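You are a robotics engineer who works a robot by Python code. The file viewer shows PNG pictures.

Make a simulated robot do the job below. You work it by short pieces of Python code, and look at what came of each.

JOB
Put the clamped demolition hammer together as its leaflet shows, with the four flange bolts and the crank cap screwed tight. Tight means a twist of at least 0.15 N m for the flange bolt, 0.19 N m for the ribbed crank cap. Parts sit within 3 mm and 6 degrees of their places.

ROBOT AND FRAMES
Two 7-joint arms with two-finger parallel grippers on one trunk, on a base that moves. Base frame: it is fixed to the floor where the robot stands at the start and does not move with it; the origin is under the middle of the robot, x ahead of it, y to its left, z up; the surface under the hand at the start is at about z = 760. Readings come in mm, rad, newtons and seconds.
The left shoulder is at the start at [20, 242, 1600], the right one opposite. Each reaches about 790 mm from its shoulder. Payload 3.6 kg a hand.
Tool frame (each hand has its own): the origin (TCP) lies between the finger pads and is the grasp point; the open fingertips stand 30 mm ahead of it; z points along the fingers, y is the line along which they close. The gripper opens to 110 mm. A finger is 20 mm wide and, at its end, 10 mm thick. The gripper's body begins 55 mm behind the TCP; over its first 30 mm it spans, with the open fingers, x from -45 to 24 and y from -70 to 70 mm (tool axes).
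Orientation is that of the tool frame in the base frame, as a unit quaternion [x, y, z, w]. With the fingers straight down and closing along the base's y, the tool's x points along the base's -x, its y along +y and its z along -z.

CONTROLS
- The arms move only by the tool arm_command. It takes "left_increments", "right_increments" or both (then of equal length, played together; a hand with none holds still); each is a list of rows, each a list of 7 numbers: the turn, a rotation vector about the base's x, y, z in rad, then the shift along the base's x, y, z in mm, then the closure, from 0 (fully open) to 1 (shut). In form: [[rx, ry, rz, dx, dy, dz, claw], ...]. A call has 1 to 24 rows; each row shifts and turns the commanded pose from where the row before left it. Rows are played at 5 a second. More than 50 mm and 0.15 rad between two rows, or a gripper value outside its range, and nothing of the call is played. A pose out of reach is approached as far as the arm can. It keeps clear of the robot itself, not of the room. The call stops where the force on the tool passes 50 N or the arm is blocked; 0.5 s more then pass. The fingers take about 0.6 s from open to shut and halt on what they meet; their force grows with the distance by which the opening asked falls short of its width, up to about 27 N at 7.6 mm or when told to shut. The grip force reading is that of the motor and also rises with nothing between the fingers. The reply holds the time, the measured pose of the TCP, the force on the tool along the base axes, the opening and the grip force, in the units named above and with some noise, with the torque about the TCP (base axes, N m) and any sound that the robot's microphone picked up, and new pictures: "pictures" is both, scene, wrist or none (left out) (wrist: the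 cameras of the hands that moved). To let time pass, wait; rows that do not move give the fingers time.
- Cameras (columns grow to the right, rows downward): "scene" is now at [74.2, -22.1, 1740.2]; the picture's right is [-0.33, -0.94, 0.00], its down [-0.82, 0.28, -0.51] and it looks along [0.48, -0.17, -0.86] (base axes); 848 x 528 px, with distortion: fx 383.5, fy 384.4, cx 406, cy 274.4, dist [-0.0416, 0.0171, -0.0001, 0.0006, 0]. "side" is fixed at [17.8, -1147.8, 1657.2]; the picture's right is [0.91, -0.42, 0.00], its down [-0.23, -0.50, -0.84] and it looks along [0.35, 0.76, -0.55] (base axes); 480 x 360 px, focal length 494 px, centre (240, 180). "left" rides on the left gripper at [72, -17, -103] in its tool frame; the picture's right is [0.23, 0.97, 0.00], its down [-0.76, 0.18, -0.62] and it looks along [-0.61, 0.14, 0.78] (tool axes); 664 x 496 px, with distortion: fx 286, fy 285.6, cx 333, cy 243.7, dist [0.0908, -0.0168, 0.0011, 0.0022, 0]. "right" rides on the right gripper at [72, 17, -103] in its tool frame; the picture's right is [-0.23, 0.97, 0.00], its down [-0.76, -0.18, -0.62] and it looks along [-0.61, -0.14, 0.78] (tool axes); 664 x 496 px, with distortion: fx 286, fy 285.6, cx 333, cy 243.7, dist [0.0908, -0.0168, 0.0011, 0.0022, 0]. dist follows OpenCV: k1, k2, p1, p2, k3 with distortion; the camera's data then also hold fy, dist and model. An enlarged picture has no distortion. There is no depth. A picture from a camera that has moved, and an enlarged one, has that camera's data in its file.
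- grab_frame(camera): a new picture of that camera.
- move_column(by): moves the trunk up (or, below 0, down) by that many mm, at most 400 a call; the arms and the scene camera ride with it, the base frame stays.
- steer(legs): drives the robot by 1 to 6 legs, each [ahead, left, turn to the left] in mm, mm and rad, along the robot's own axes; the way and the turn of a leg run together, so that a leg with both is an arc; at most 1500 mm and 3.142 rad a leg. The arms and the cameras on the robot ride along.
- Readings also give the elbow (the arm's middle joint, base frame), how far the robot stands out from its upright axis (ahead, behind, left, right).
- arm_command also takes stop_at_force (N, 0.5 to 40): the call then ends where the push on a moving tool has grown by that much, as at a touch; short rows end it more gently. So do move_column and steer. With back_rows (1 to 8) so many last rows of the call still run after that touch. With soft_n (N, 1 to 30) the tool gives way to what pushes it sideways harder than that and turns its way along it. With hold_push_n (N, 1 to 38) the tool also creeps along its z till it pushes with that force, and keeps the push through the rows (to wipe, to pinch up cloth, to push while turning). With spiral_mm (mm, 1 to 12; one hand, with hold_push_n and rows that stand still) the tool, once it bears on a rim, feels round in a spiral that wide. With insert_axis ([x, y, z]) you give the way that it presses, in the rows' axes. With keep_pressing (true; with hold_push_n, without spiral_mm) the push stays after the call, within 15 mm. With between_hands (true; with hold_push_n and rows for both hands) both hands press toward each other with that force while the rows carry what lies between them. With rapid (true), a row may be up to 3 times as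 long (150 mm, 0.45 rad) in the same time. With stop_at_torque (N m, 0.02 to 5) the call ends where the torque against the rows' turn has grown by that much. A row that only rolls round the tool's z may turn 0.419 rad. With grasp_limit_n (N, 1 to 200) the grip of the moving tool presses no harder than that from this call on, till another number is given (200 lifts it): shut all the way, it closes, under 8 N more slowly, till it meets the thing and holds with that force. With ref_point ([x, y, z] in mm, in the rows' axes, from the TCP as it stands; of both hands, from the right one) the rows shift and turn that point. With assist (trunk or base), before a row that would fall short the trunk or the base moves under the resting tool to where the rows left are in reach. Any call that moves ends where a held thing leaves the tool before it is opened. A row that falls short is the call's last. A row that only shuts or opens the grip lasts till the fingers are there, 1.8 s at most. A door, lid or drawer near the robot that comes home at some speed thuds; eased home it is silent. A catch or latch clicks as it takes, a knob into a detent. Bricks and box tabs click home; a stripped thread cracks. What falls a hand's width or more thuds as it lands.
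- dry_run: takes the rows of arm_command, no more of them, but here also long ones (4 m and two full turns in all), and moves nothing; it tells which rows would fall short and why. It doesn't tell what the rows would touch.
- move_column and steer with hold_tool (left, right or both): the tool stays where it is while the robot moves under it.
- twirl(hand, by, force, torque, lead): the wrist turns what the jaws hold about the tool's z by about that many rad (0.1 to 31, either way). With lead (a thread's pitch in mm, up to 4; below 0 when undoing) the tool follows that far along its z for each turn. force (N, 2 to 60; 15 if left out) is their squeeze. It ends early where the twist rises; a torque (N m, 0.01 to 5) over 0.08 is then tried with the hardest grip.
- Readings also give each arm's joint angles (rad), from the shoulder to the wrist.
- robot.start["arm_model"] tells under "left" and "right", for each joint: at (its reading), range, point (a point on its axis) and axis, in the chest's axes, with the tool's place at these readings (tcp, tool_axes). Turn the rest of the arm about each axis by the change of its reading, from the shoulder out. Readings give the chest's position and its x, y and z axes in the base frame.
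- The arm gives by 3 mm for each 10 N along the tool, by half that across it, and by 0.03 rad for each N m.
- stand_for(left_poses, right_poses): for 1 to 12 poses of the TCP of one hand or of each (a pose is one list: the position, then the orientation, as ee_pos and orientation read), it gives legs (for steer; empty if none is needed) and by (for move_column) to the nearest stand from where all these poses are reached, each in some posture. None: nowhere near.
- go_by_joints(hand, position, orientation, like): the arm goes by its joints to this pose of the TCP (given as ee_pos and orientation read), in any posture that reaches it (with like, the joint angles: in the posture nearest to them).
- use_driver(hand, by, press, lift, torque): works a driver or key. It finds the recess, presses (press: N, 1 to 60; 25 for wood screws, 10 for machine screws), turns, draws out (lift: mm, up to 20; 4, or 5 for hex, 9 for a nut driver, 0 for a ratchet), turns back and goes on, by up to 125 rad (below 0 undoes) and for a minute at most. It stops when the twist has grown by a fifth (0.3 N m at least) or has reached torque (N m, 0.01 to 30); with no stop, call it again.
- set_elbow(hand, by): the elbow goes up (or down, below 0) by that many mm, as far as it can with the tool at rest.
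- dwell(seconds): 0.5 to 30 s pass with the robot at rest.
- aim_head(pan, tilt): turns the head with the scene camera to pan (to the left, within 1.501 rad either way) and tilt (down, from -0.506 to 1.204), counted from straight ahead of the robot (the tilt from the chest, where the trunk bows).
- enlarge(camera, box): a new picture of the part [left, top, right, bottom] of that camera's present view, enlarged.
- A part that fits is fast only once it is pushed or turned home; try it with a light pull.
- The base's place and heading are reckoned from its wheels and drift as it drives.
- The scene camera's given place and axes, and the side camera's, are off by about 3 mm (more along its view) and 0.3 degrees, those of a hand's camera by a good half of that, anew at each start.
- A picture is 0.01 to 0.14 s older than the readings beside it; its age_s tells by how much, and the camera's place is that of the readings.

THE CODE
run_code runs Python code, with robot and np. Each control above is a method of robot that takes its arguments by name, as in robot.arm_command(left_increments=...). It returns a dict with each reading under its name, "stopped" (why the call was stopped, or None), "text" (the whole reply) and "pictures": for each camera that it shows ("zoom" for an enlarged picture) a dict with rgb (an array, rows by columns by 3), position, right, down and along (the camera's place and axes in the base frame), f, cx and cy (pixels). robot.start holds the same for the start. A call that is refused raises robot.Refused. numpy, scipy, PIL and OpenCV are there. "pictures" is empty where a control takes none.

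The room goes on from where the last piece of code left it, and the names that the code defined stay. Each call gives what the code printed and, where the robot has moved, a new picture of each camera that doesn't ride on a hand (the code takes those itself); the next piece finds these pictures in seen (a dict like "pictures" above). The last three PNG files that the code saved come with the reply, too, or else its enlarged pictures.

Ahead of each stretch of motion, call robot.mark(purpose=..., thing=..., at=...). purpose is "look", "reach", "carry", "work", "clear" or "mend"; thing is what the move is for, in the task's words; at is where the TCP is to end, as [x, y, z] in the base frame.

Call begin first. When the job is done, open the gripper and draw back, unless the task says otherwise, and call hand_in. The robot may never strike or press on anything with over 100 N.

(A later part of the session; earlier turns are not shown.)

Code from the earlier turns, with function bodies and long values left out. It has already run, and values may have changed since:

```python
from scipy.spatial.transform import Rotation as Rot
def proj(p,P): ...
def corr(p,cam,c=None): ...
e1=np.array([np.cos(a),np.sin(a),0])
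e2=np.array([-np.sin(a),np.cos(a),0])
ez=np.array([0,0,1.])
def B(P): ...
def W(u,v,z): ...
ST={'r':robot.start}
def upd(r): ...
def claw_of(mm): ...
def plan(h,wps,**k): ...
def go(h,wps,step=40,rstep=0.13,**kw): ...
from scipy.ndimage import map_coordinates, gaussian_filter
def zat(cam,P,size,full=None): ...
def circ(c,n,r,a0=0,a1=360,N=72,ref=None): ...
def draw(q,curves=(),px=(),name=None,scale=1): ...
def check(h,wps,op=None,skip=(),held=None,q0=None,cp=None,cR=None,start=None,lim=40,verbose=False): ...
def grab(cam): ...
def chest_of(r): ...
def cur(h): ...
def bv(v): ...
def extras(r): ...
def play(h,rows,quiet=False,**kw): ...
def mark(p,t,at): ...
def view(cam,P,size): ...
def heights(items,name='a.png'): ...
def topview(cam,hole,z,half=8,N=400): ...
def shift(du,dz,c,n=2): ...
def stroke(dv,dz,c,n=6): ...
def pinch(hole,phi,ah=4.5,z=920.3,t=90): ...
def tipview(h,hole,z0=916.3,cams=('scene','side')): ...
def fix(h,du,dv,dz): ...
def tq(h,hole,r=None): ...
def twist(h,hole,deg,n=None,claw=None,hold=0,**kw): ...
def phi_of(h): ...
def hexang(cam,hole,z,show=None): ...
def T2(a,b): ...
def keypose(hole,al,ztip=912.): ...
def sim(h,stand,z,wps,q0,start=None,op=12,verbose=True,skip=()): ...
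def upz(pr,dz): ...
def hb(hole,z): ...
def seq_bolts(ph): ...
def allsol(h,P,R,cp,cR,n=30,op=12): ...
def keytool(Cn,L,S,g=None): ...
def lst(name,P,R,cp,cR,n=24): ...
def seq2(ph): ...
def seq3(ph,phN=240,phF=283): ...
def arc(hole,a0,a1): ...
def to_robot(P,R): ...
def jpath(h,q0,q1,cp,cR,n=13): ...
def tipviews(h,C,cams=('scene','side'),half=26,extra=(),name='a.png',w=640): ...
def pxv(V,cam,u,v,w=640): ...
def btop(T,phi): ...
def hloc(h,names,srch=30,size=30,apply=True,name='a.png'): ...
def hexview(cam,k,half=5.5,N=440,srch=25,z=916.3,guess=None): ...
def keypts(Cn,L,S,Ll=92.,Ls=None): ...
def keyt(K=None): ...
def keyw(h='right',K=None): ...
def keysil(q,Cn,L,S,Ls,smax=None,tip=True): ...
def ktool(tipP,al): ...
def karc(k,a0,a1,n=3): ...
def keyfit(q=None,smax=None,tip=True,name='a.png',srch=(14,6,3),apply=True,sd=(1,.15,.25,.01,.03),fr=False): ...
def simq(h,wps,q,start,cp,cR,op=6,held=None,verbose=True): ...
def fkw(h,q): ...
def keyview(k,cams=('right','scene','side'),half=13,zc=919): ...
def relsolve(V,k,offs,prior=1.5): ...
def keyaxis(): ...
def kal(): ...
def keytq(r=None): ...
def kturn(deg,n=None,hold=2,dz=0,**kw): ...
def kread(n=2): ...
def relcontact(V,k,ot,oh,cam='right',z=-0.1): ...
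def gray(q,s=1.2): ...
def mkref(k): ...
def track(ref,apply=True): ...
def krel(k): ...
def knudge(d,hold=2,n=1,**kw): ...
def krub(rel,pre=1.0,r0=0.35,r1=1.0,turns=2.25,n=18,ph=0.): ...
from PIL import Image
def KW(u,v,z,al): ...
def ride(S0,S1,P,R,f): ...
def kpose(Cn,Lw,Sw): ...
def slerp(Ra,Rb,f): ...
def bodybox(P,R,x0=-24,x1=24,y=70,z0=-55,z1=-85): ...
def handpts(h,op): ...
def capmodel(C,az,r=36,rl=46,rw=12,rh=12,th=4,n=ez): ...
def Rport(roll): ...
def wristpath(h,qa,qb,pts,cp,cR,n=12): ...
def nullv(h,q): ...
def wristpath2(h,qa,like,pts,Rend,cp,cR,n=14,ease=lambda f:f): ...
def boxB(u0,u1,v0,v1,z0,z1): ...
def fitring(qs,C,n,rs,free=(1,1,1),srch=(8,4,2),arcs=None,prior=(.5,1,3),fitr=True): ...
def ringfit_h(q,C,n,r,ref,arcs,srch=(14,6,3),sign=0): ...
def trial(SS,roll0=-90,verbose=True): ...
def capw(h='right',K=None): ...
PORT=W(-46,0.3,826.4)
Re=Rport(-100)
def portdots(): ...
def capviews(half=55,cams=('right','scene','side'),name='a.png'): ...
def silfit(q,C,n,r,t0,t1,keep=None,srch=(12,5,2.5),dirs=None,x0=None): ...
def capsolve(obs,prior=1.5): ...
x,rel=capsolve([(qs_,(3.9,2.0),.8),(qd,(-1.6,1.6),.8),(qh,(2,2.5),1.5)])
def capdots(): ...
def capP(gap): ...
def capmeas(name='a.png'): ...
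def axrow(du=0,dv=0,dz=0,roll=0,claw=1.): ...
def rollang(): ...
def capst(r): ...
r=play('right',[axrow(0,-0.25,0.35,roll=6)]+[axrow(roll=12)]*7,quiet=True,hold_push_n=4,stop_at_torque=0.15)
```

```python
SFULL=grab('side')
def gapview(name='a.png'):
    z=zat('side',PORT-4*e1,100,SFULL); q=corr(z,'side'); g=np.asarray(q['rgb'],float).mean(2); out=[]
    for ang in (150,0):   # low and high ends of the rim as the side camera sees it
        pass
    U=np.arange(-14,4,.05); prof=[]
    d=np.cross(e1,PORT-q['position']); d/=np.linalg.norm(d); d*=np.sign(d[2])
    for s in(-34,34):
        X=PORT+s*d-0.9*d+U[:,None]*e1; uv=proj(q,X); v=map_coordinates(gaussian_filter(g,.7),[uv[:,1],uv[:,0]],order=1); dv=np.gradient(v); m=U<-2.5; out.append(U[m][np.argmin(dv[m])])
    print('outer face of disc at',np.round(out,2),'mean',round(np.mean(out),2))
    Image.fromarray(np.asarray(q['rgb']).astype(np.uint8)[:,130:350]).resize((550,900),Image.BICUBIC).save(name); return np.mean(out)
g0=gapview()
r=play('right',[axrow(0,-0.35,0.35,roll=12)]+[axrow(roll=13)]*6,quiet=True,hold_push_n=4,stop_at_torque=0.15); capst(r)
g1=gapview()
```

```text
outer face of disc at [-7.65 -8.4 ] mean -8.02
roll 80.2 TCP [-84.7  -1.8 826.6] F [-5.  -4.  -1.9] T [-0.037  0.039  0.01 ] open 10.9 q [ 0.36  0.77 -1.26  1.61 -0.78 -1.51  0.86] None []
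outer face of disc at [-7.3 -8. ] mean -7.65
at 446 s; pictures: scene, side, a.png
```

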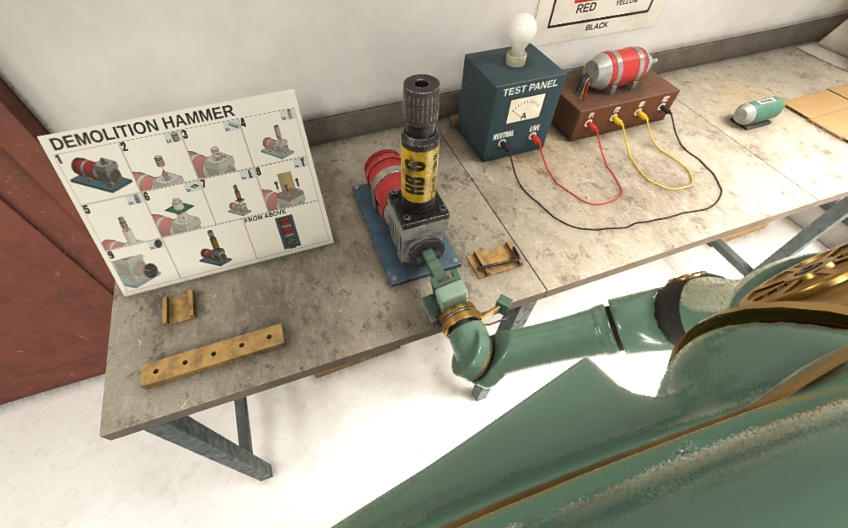

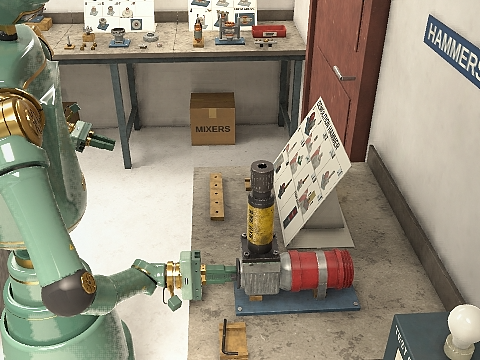

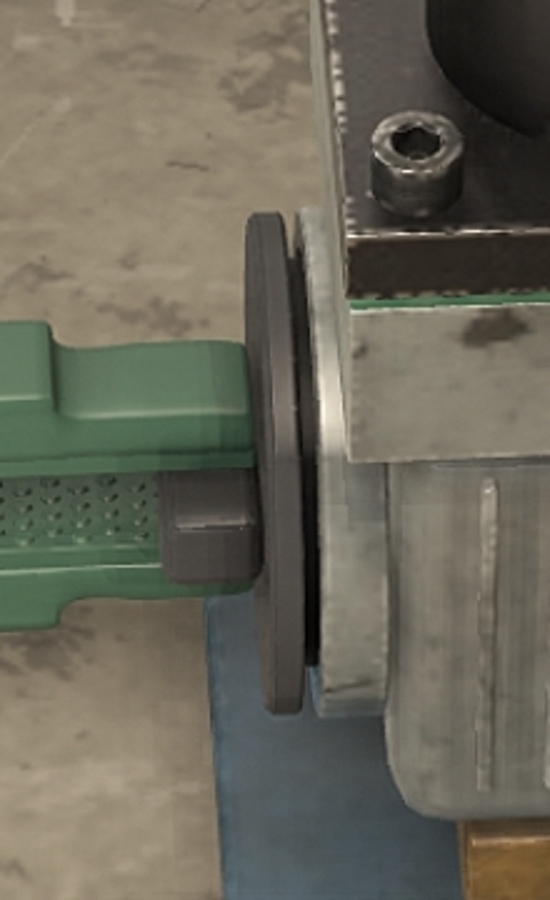

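```python
def regrip(back=180.,dv=0.,dz=0.):
    o=claw_of(57); n=8
    rows=[axrow(claw=o),axrow(-1.8,roll=-6,claw=o)]+[axrow(roll=-(back-12)/n,claw=o)]*(n-1)+[axrow(roll=-(back-12)/n,claw=claw_of(44))]+[axrow(0.6,dv,dz,roll=-6,claw=claw_of(24))]
    return play('right',rows,quiet=True)
r=regrip(dv=0.3,dz=-0.3); capst(r)
Q=capviews(half=48)
```

```text
roll -99.9 TCP [-85.3  -0.9 826.5] F [-0.6  0.2 -0.2] T [-0.076  0.002 -0.04 ] open 24.1 q [ 0.78  0.77 -1.87  1.61 -0.34 -1.89 -1.96] None []
cap [-53.9  -0.9 826.5] n [ 1.    -0.     0.003] gap -3.6
at 448 s; pictures: scene, side, a.png
```

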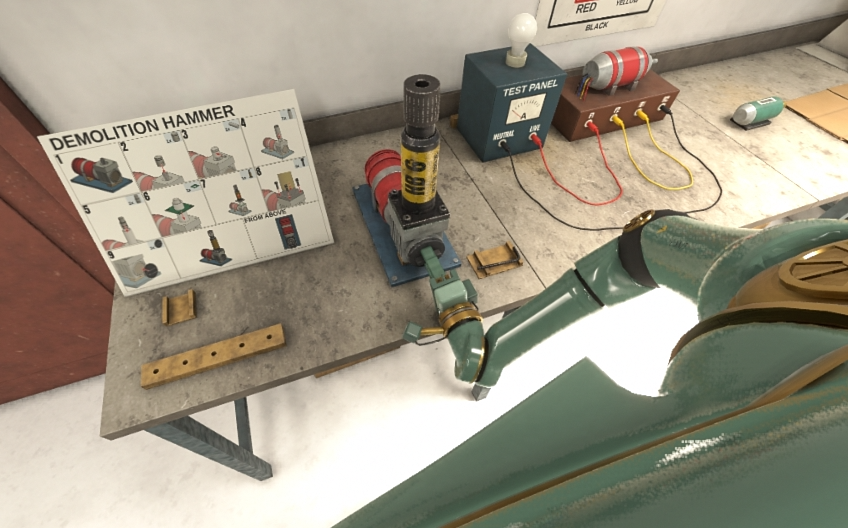

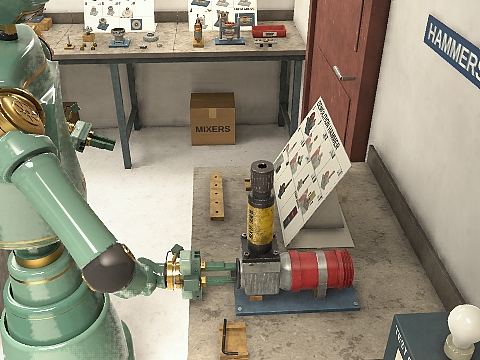

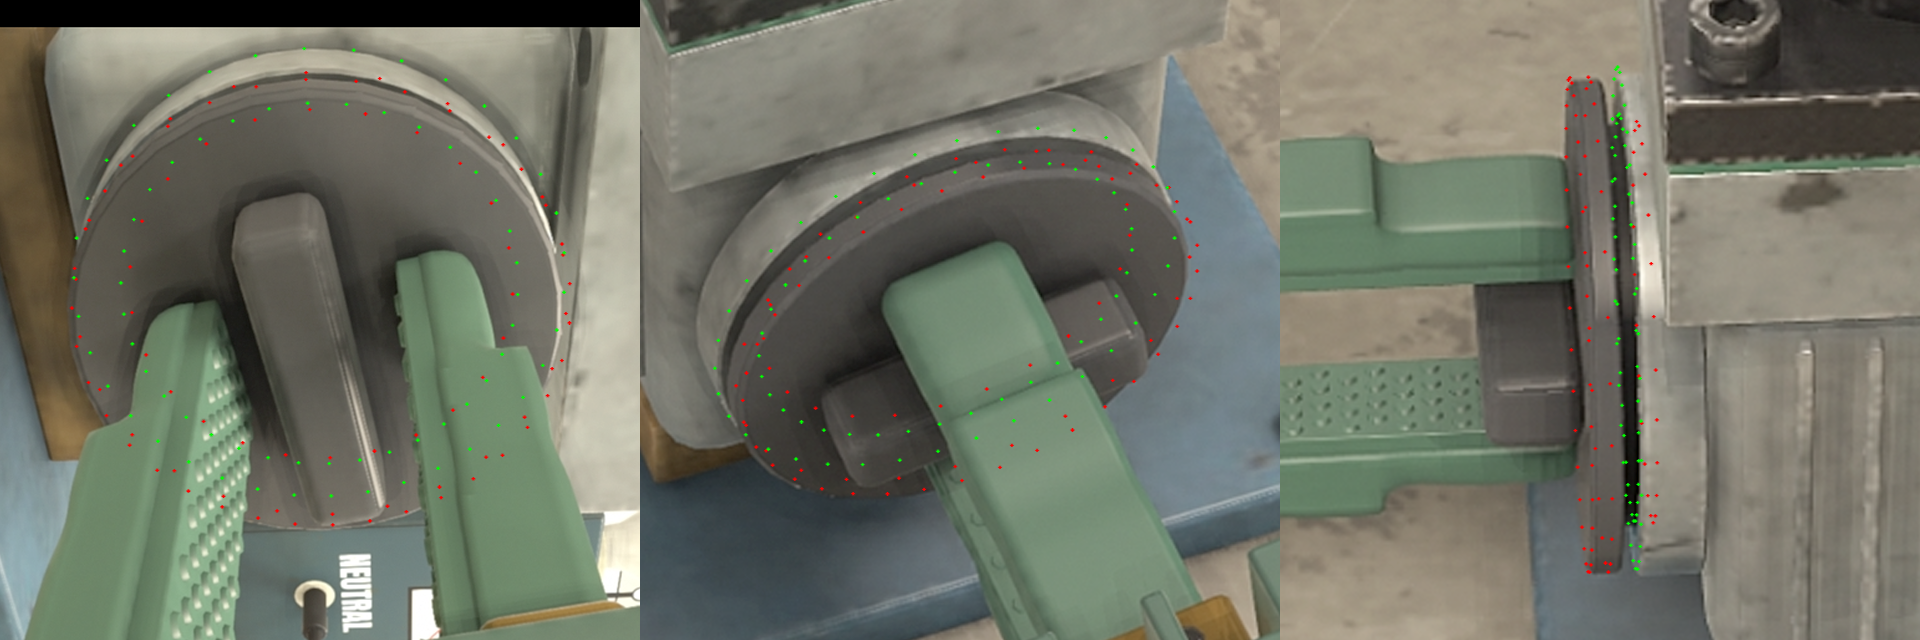

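```python
r=play('right',[axrow(0.5,0.6,-0.7,claw=claw_of(14)),axrow(claw=1.)],quiet=True); capst(r)
r=play('right',[axrow(roll=12)]+[axrow(0,-0.1,0.1,roll=20)]*4+[axrow(0,-0.1,-0.1,roll=20)]*4+[axrow(roll=8)],quiet=True,hold_push_n=3,stop_at_torque=0.14); capst(r)
g2=gapview()
```

```text
roll -100.0 TCP [-84.6   0.1 826.1] F [-1.4 -1.9  0.9] T [-0.03  -0.033 -0.02 ] open 11.1 q [ 0.78  0.76 -1.87  1.61 -0.34 -1.89 -1.96] None []
roll 80.3 TCP [-84.3  -2.3 825.7] F [-3.4 -6.2 -0.1] T [-0.057  0.064 -0.03 ] open 11.1 q [ 0.28  0.75 -1.14  1.61 -0.85 -1.43  0.81] None []
outer face of disc at [-5.45 -7.05] mean -6.25
at 452 s; pictures: scene, side, a.png
```

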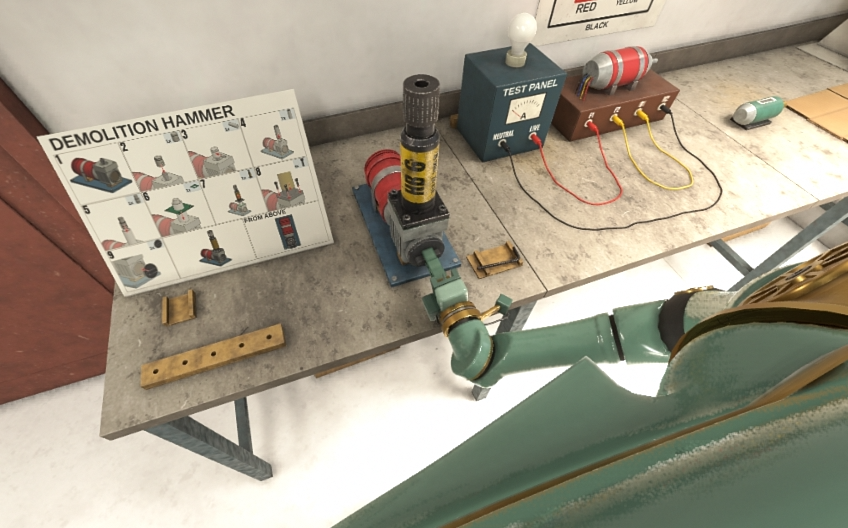

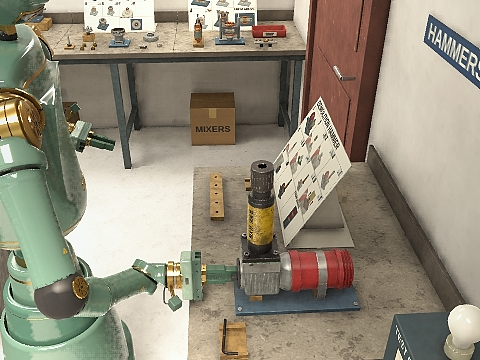

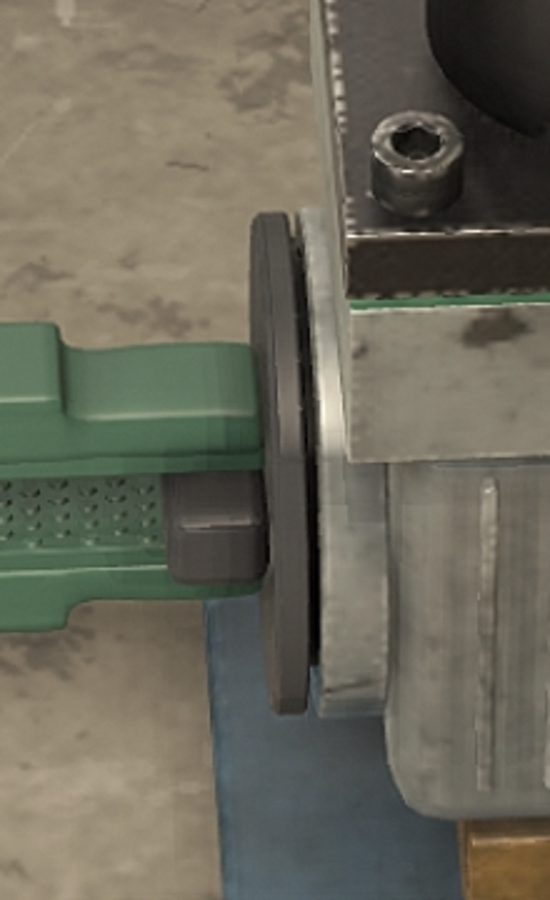

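```python
def regrip(back=180.,dv=0.,dz=0.):
    o=claw_of(57); n=8
    rows=[axrow(claw=o),axrow(-1.8,roll=-6,claw=o)]+[axrow(roll=-(back-12)/n,claw=o)]*(n-1)+[axrow(roll=-(back-12)/n,claw=claw_of(44))]+[axrow(0.6,dv*.5,dz*.5,roll=-6,claw=claw_of(24)),axrow(0.5,dv*.5,dz*.5,claw=claw_of(14)),axrow(claw=1.)]
    return play('right',rows,quiet=True)
r=regrip(dv=0.7,dz=-0.3); capst(r)
if not r['stopped'] and 9.5<r['right_opening']<13:
    r=play('right',[axrow(roll=12)]+[axrow(0,-0.17,0.1,roll=20)]*4+[axrow(0,-0.17,-0.1,roll=20)]*4+[axrow(roll=8)],quiet=True,hold_push_n=3,stop_at_torque=0.14); capst(r)
g3=gapview()
```

```text
roll -99.9 TCP [-84.1   0.3 825.3] F [-0.9 -0.9 -0.1] T [-0.005  0.041 -0.03 ] open 11.1 q [ 0.67  0.78 -1.71  1.61 -0.46 -1.79 -2.06] None []
roll 80.2 TCP [-83.   -2.4 826.6] F [-2.8 -5.6 -0.7] T [-0.03  -0.033  0.03 ] open 11.1 q [ 0.21  0.72 -1.02  1.61 -0.94 -1.34  0.76] None []
outer face of disc at [-4.15 -6.55] mean -5.35
at 458 s; pictures: scene, side, a.png
```

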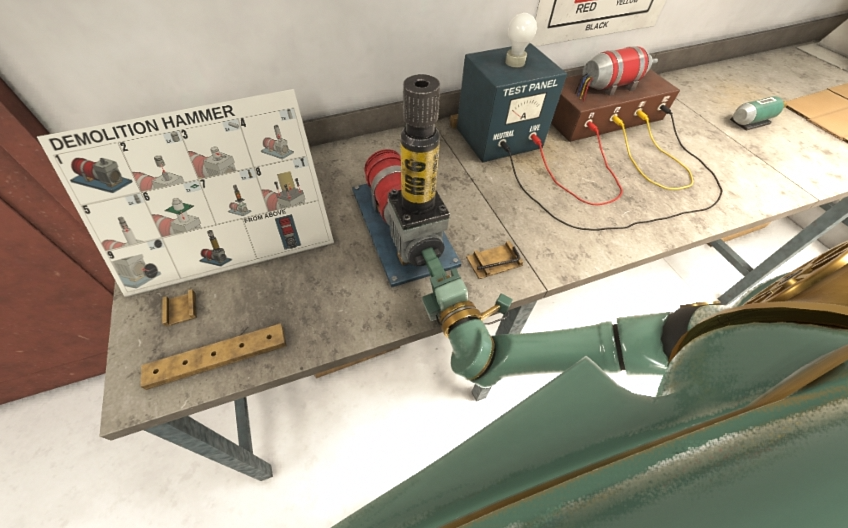

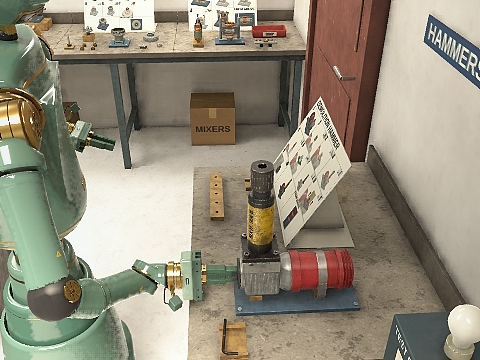

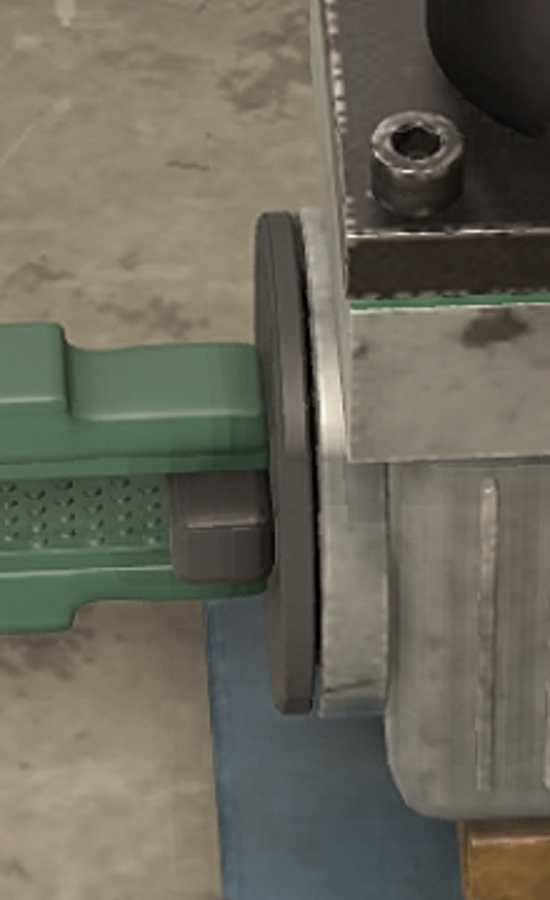

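```python
r=regrip(dv=0.9,dz=-0.3); capst(r)
if not r['stopped'] and 9.5<r['right_opening']<13:
    r=play('right',[axrow(roll=12)]+[axrow(0,-0.22,0.1,roll=17)]*4+[axrow(0,-0.15,-0.05,roll=10)]*5+[axrow(0,-0.06,-0.03,roll=6)]*9,quiet=True,hold_push_n=3,stop_at_torque=0.14); capst(r)
g4=gapview()
```

```text
roll -99.9 TCP [-83.2  -0.5 826.1] F [-0.5 -1.   0.5] T [ 0.015  0.017 -0.01 ] open 11.1 q [ 0.58  0.78 -1.58  1.6  -0.56 -1.71 -2.13] None []
right t 465.5 B [-81.8  -1.8 827. ] z [ 1.     0.001 -0.   ] x [ 0.001 -0.886  0.464] Fb [-0.2 -1.6  0.9] Tb [ 0.2   0.09 -0.01] open 11.1 grip 26.7 q [ 0.18  0.7  -0.98  1.6  -0.97 -1.31  0.44] el [-395. -205.  982.] STOP stopped in row 17 (right hand): the torque grew by the amount asked; the commanded pose is now the measured one
roll 62.3 TCP [-81.8  -1.8 827. ] F [-0.2 -1.6  0.9] T [ 0.201  0.09  -0.01 ] open 11.1 q [ 0.18  0.7  -0.98  1.6  -0.97 -1.31  0.44] stopped in row 17 (right hand): the torque grew by the amount asked; the commanded pose is now the measured one []
outer face of disc at [-3.75 -5.8 ] mean -4.77
at 465 s; pictures: scene, side, a.png
```

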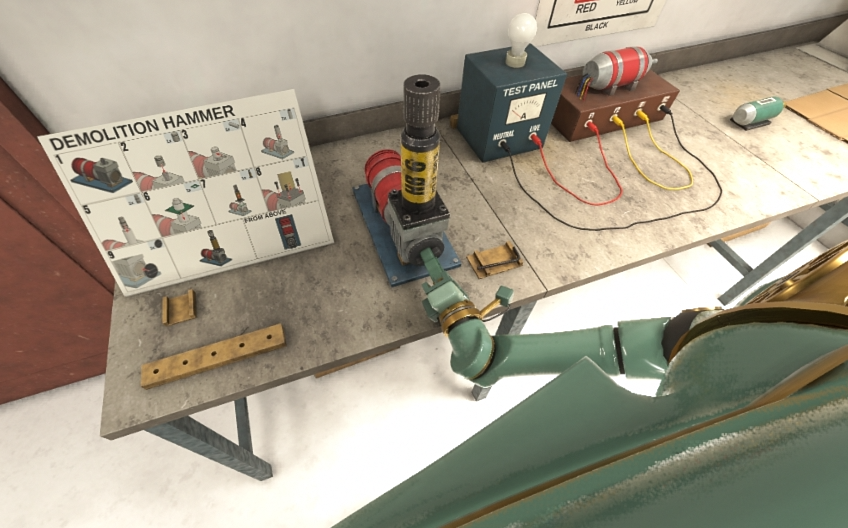

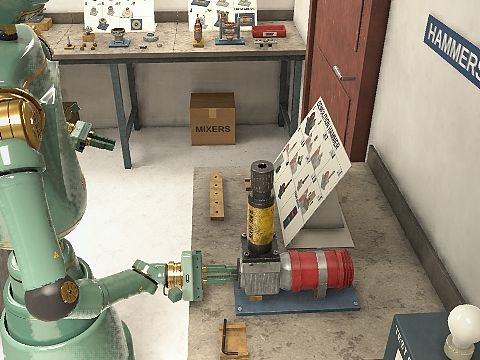

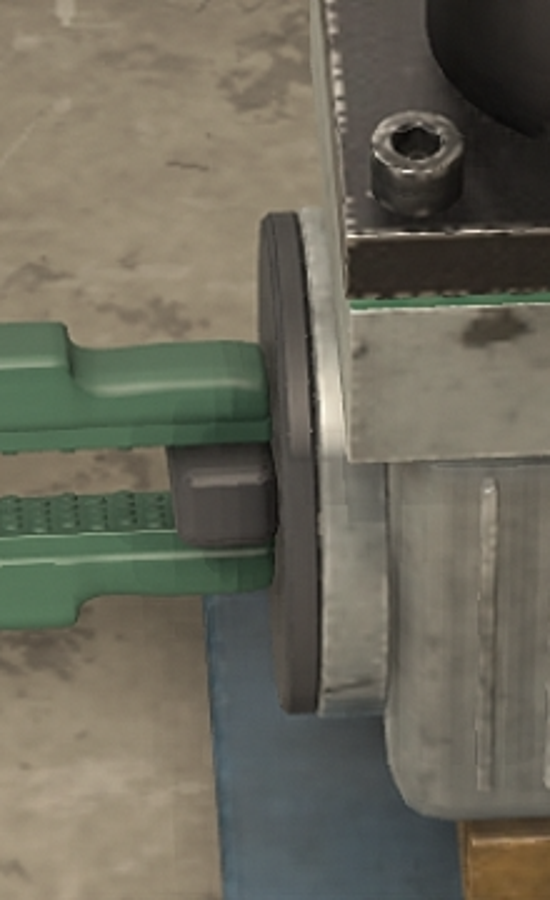

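```python
def captq(r):
    F=bv(r.get('right_mean force',r['right_wrist_force'])); T=bv(r['right_ft_torque']); return -T[0]
def cstep(deg,n=2,hold=3):
    r=play('right',[axrow(roll=deg/n)]*n+[axrow()]*hold,quiet=True); capst(r); print('  twist %.3f'%captq(r),[l for l in r['text'].split('\n') if 'sound' in l]); return r
r=cstep(4)
```

```text
roll 66.1 TCP [-82.   -1.6 827. ] F [-0.2  0.1  1.3] T [-0.238  0.004  0.01 ] open 11.1 q [ 0.18  0.7  -0.97  1.6  -0.98 -1.3   0.49] None []
  twist 0.238 []
at 467 s; pictures: scene, side
```

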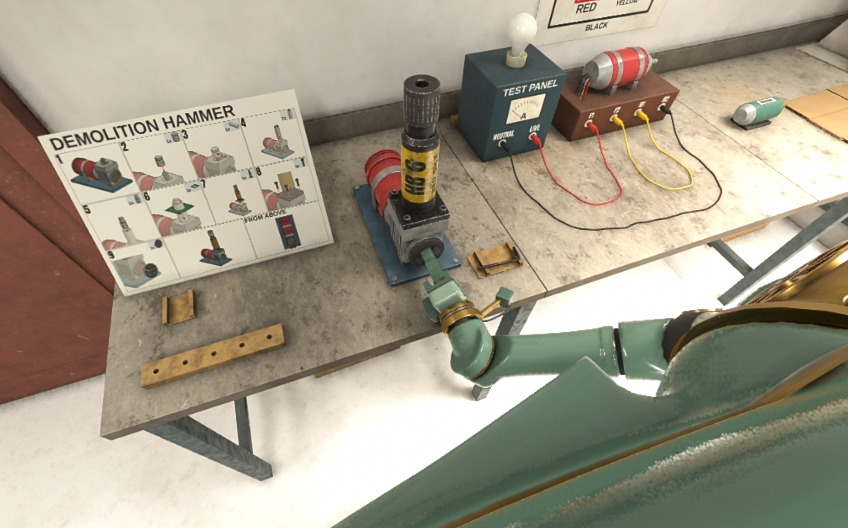

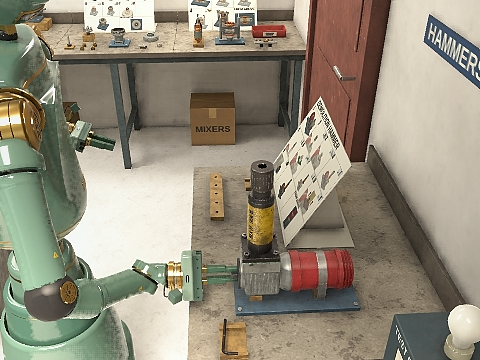

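```python
r=cstep(1.2,n=1)
v=[captq(upd(robot.dwell(seconds=0.5))) for i in range(2)]; print(np.round(v,3))
```

```text
roll 67.1 TCP [-82.   -1.8 827. ] F [0.5 1.6 4. ] T [-0.211  0.046  0.01 ] open 11.1 q [ 0.18  0.7  -0.97  1.6  -0.99 -1.3   0.51] None []
  twist 0.211 []
[0.178 0.2  ]
at 469 s; pictures: scene, side
```

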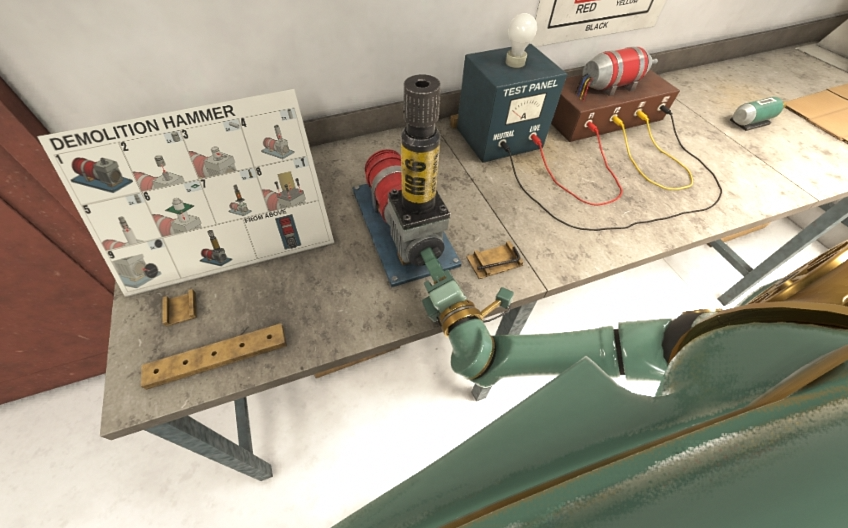

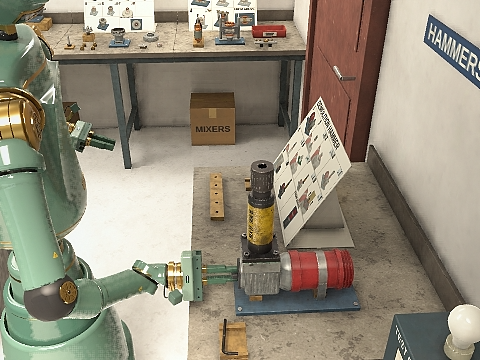

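```python
r=play('right',[axrow(0,0.1,0.15,roll=2)]*2+[axrow()]*3,quiet=True); capst(r)
v=[captq(r)]+[captq(upd(robot.dwell(seconds=0.5))) for i in range(1)]; print(np.round(v,3))
```

```text
roll 71.0 TCP [-81.9  -1.7 827.1] F [-0.1  0.8  1. ] T [-0.291 -0.135 -0.01 ] open 11.1 q [ 0.17  0.7  -0.96  1.6  -1.   -1.29  0.57] None []
[0.291 0.274]
at 471 s; pictures: scene, side
```

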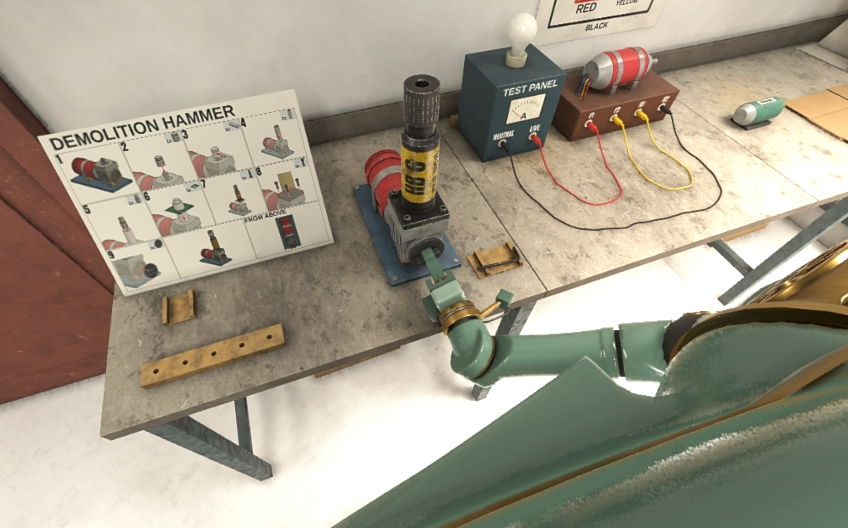

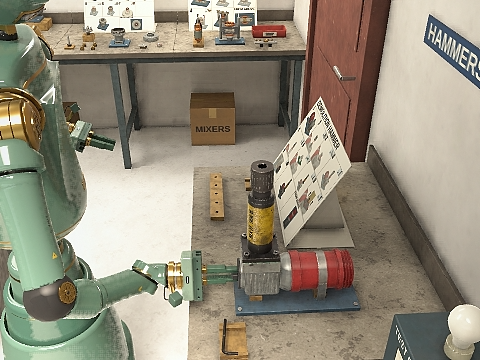

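```python
r=play('right',[axrow(roll=2)]+[axrow()]*3,quiet=True); capst(r)
v=[captq(r)]+[captq(upd(robot.dwell(seconds=0.5))) for i in range(1)]; print(np.round(v,3),extras(ST['r']))
# way out
P0,R0=cur('right'); cp,cR=chest_of(ST['r']); q0=np.array(ST['r']['right_joint angles'])
Rout=Rot.from_rotvec(np.radians(12)*e2)*Rport(50)
ww=[('back',P0-25*e1+1*ez,R0),('b2',P0-60*e1+22*ez-10*e2,slerp(R0,Rout,.4)),('out',W(-205,-70,905),Rout)]
o,q2=simq('right',ww,q0,(P0,R0),cp,cR,op=50)
check('right',[(a,b,claw_of(50)) for _,a,b in ww],op=50,lim=30)
```

```text
roll 72.9 TCP [-81.9  -1.6 827. ] F [-0.3  0.1  0.5] T [-0.274 -0.097  0.   ] open 11.1 q [ 0.16  0.69 -0.95  1.6  -1.   -1.29  0.6 ] None []
[0.274 0.279] []
back      e 0.001 torso  156 mg 0.85 st 0.03 [ 0.1   0.71 -0.95  1.66 -1.01 -1.34  0.61] (6, 'body', 'table')
b2        e 0.000 torso  146 mg 0.63 st 0.09 [ 0.01  0.83 -0.95  1.88 -0.88 -1.38  0.36] (18, 'body', 'table')
out       e 0.000 torso  120 mg 0.25 st 0.07 [-0.22  1.17 -0.9   2.27 -0.68 -1.55  0.18] (63, 'body', 'table')
ik err 0.000 q [-0.22  1.17 -0.9   2.27 -0.68 -1.55  0.17]
   ('body', 'table') (7.9, [-101.0, -2.0, 828.0])
   ('fing', 'plate') (19.4, [-101.0, -2.0, 828.0])
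   ('fing', 'table') (19.8, [-101.0, -2.0, 828.0])
   ('fing', 'house') (21.7, [-101.0, -2.0, 828.0])
at 472 s; pictures: scene, side
```

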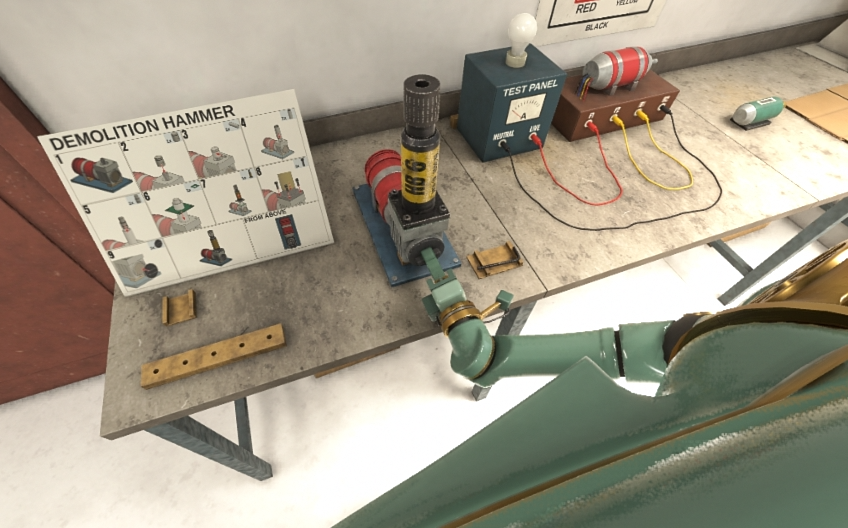

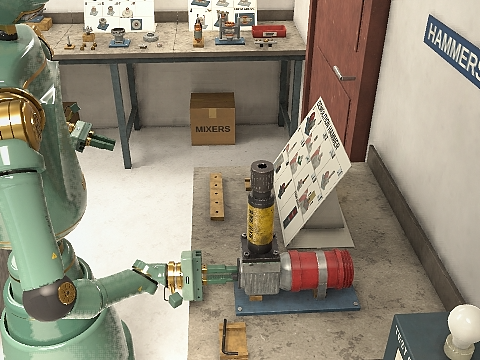

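```python
r=play('right',[axrow(roll=1.5)]*2+[axrow()]*3,quiet=True); capst(r)
v=[captq(r)]+[captq(upd(robot.dwell(seconds=0.5))) for i in range(1)]; print(np.round(v,3),extras(ST['r']))
```

```text
roll 75.8 TCP [-82.   -1.6 826.7] F [ 1.4 -1.1  3.8] T [-0.347 -0.018  0.   ] open 11.2 q [ 0.16  0.69 -0.94  1.6  -1.01 -1.28  0.65] None []
[0.347 0.34 ] []
at 474 s; pictures: scene, side
```

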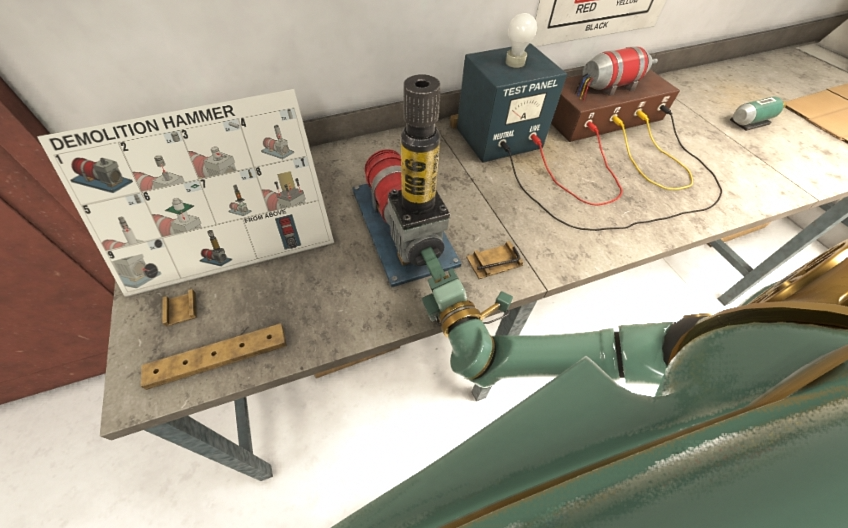

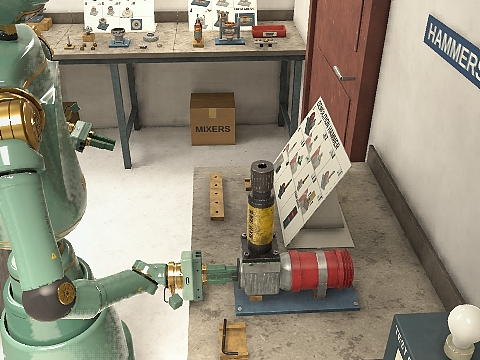

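```python
P0,R0=cur('right'); Rout=Rot.from_rotvec(np.radians(12)*e2)*Rport(55)
mark('clear','ribbed crank cap',W(-200,-70,905))
r=play('right',[axrow(claw=claw_of(36))],quiet=True); capst(r)
r=go('right',[(P0-25*e1+1.5*ez,R0,claw_of(45),2),(P0-60*e1+25*ez-10*e2,slerp(R0,Rout,.4),claw_of(60)),(W(-200,-70,905),Rout,claw_of(85))],step=32,rstep=.12)
print(r['text'])
q1=view('scene',W(-10,0,870),260); q2=view('side',W(0,0,880),260)
draw(q1,name='a.png',scale=1.5); draw(q2,name='b.png',scale=2.2)
z=robot.enlarge(camera='scene',box=[160,205,340,300]); Image.fromarray(z['pictures']['zoom']['rgb']).save('c.png')
```

```text
roll 75.7 TCP [-81.9  -1.6 826.3] F [ 0.2 -0.4  0.6] T [-0.017  0.015 -0.01 ] open 36.0 q [ 0.16  0.69 -0.94  1.6  -1.01 -1.28  0.65] None []
right t 476.5 B [-200.3  -69.1  905.3] z [ 0.978  0.    -0.21 ] x [ 0.12  -0.821  0.558] Fb [-0.2  0.3 -0.7] Tb [-0.04 -0.01  0.02] open 85.6 grip 0.1 q [-0.23  1.16 -0.86  2.28 -0.67 -1.53  0.24] el [-437. -312. 1092.] 
t: 476.5
left_ee_pos: [206.6, 288.9, 895.2]
left_orientation: [0.806, -0.152, 0.563, 0.105]
left_wrist_force: [-0.5, -0.1, 0.4]
left_ft_torque: [0.02, -0.02, 0.02]
left_opening: 19.6
left_finger_force: 0.0
left_joint angles: [-1.094, 0.201, 0.326, 2.311, 2.19, -0.363, 1.419]
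left_elbow: [-210.6, 349.6, 1100.3]
right_ee_pos: [225.3, -365.4, 905.9]
right_orientation: [0.615, -0.479, 0.597, -0.191]
right_wrist_force: [-0.1, 0.4, -0.7]
right_ft_torque: [-0.04, 0.0, 0.02]
right_opening: 85.6
right_finger_force: 0.1
right_joint angles: [-0.232, 1.159, -0.864, 2.276, -0.667, -1.527, 0.241]
right_elbow: [-92.2, -507.9, 1091.6]
right joints allow a turn about the tool's z of: [5.585, -3.491]
trunk travel left (down, up): [-351.0, 412.0]
robot x, y, heading: [-47.2, 11.8, -0.141]
stands out: [367.0, 321.0, 400.0, 592.0]
chest position: [-8.2, 6.2, 1237.3]
chest axes: [[0.9841, -0.1424, -0.1062], [0.1433, 0.9897, 0.0001], [0.1051, -0.0153, 0.9943]]
head pan, tilt: [-0.55, 0.951]
at 476 s; pictures: scene, side, a.png, b.png, c.png
```

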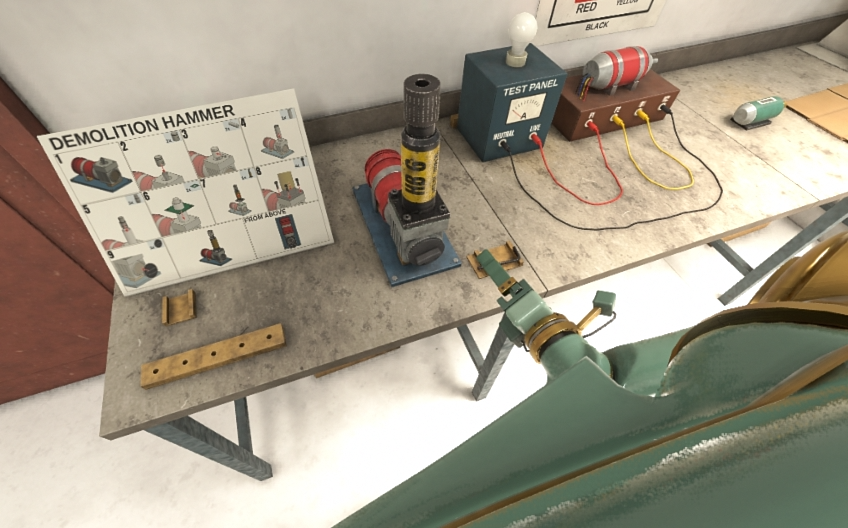

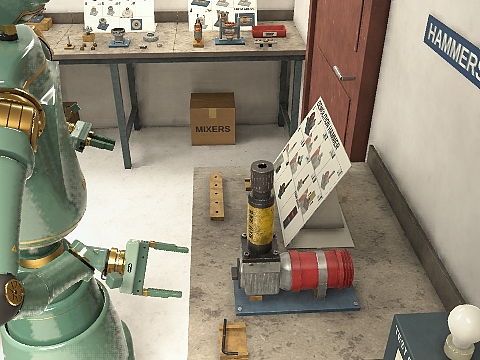

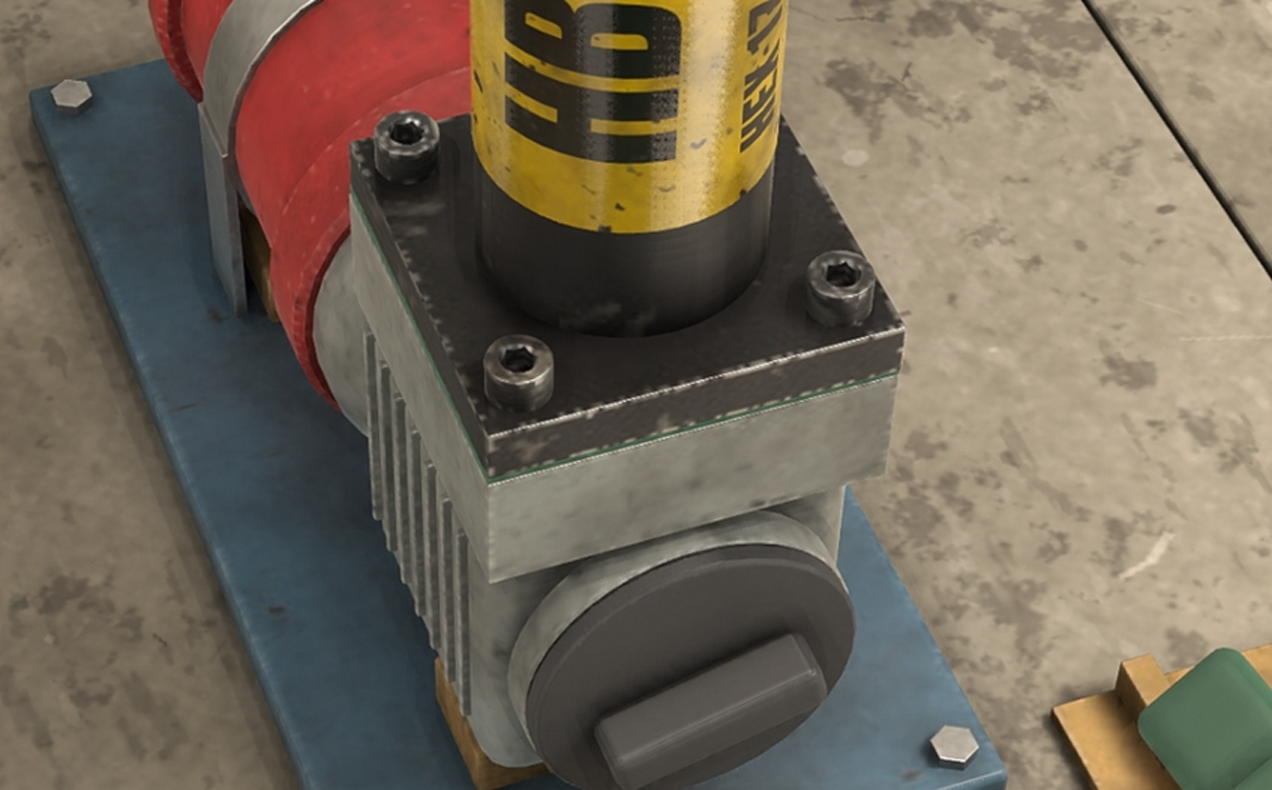

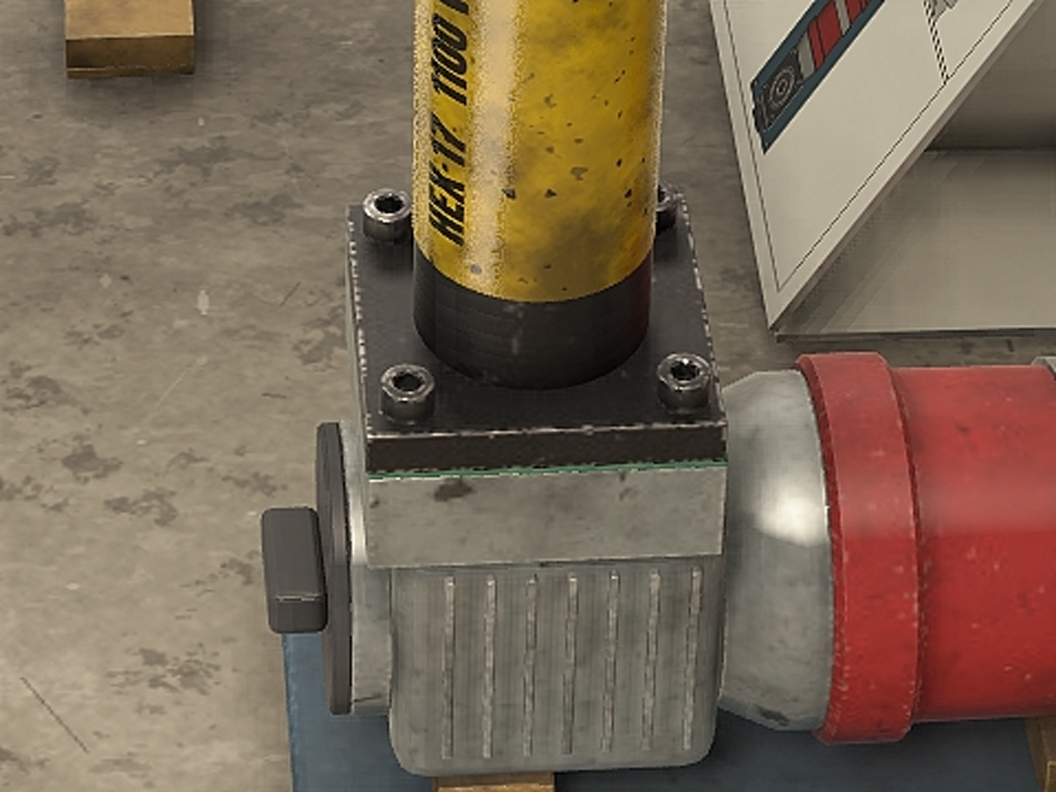

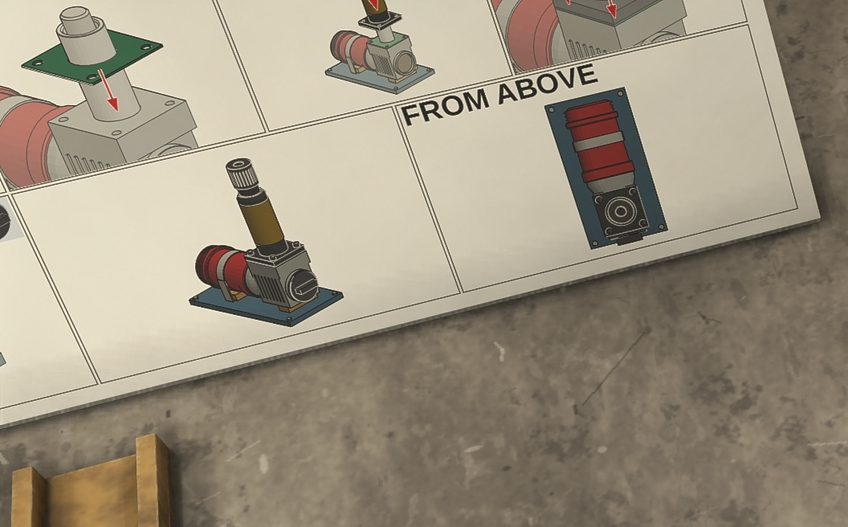

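Request:
hand_in()

```text
Handed in.
```

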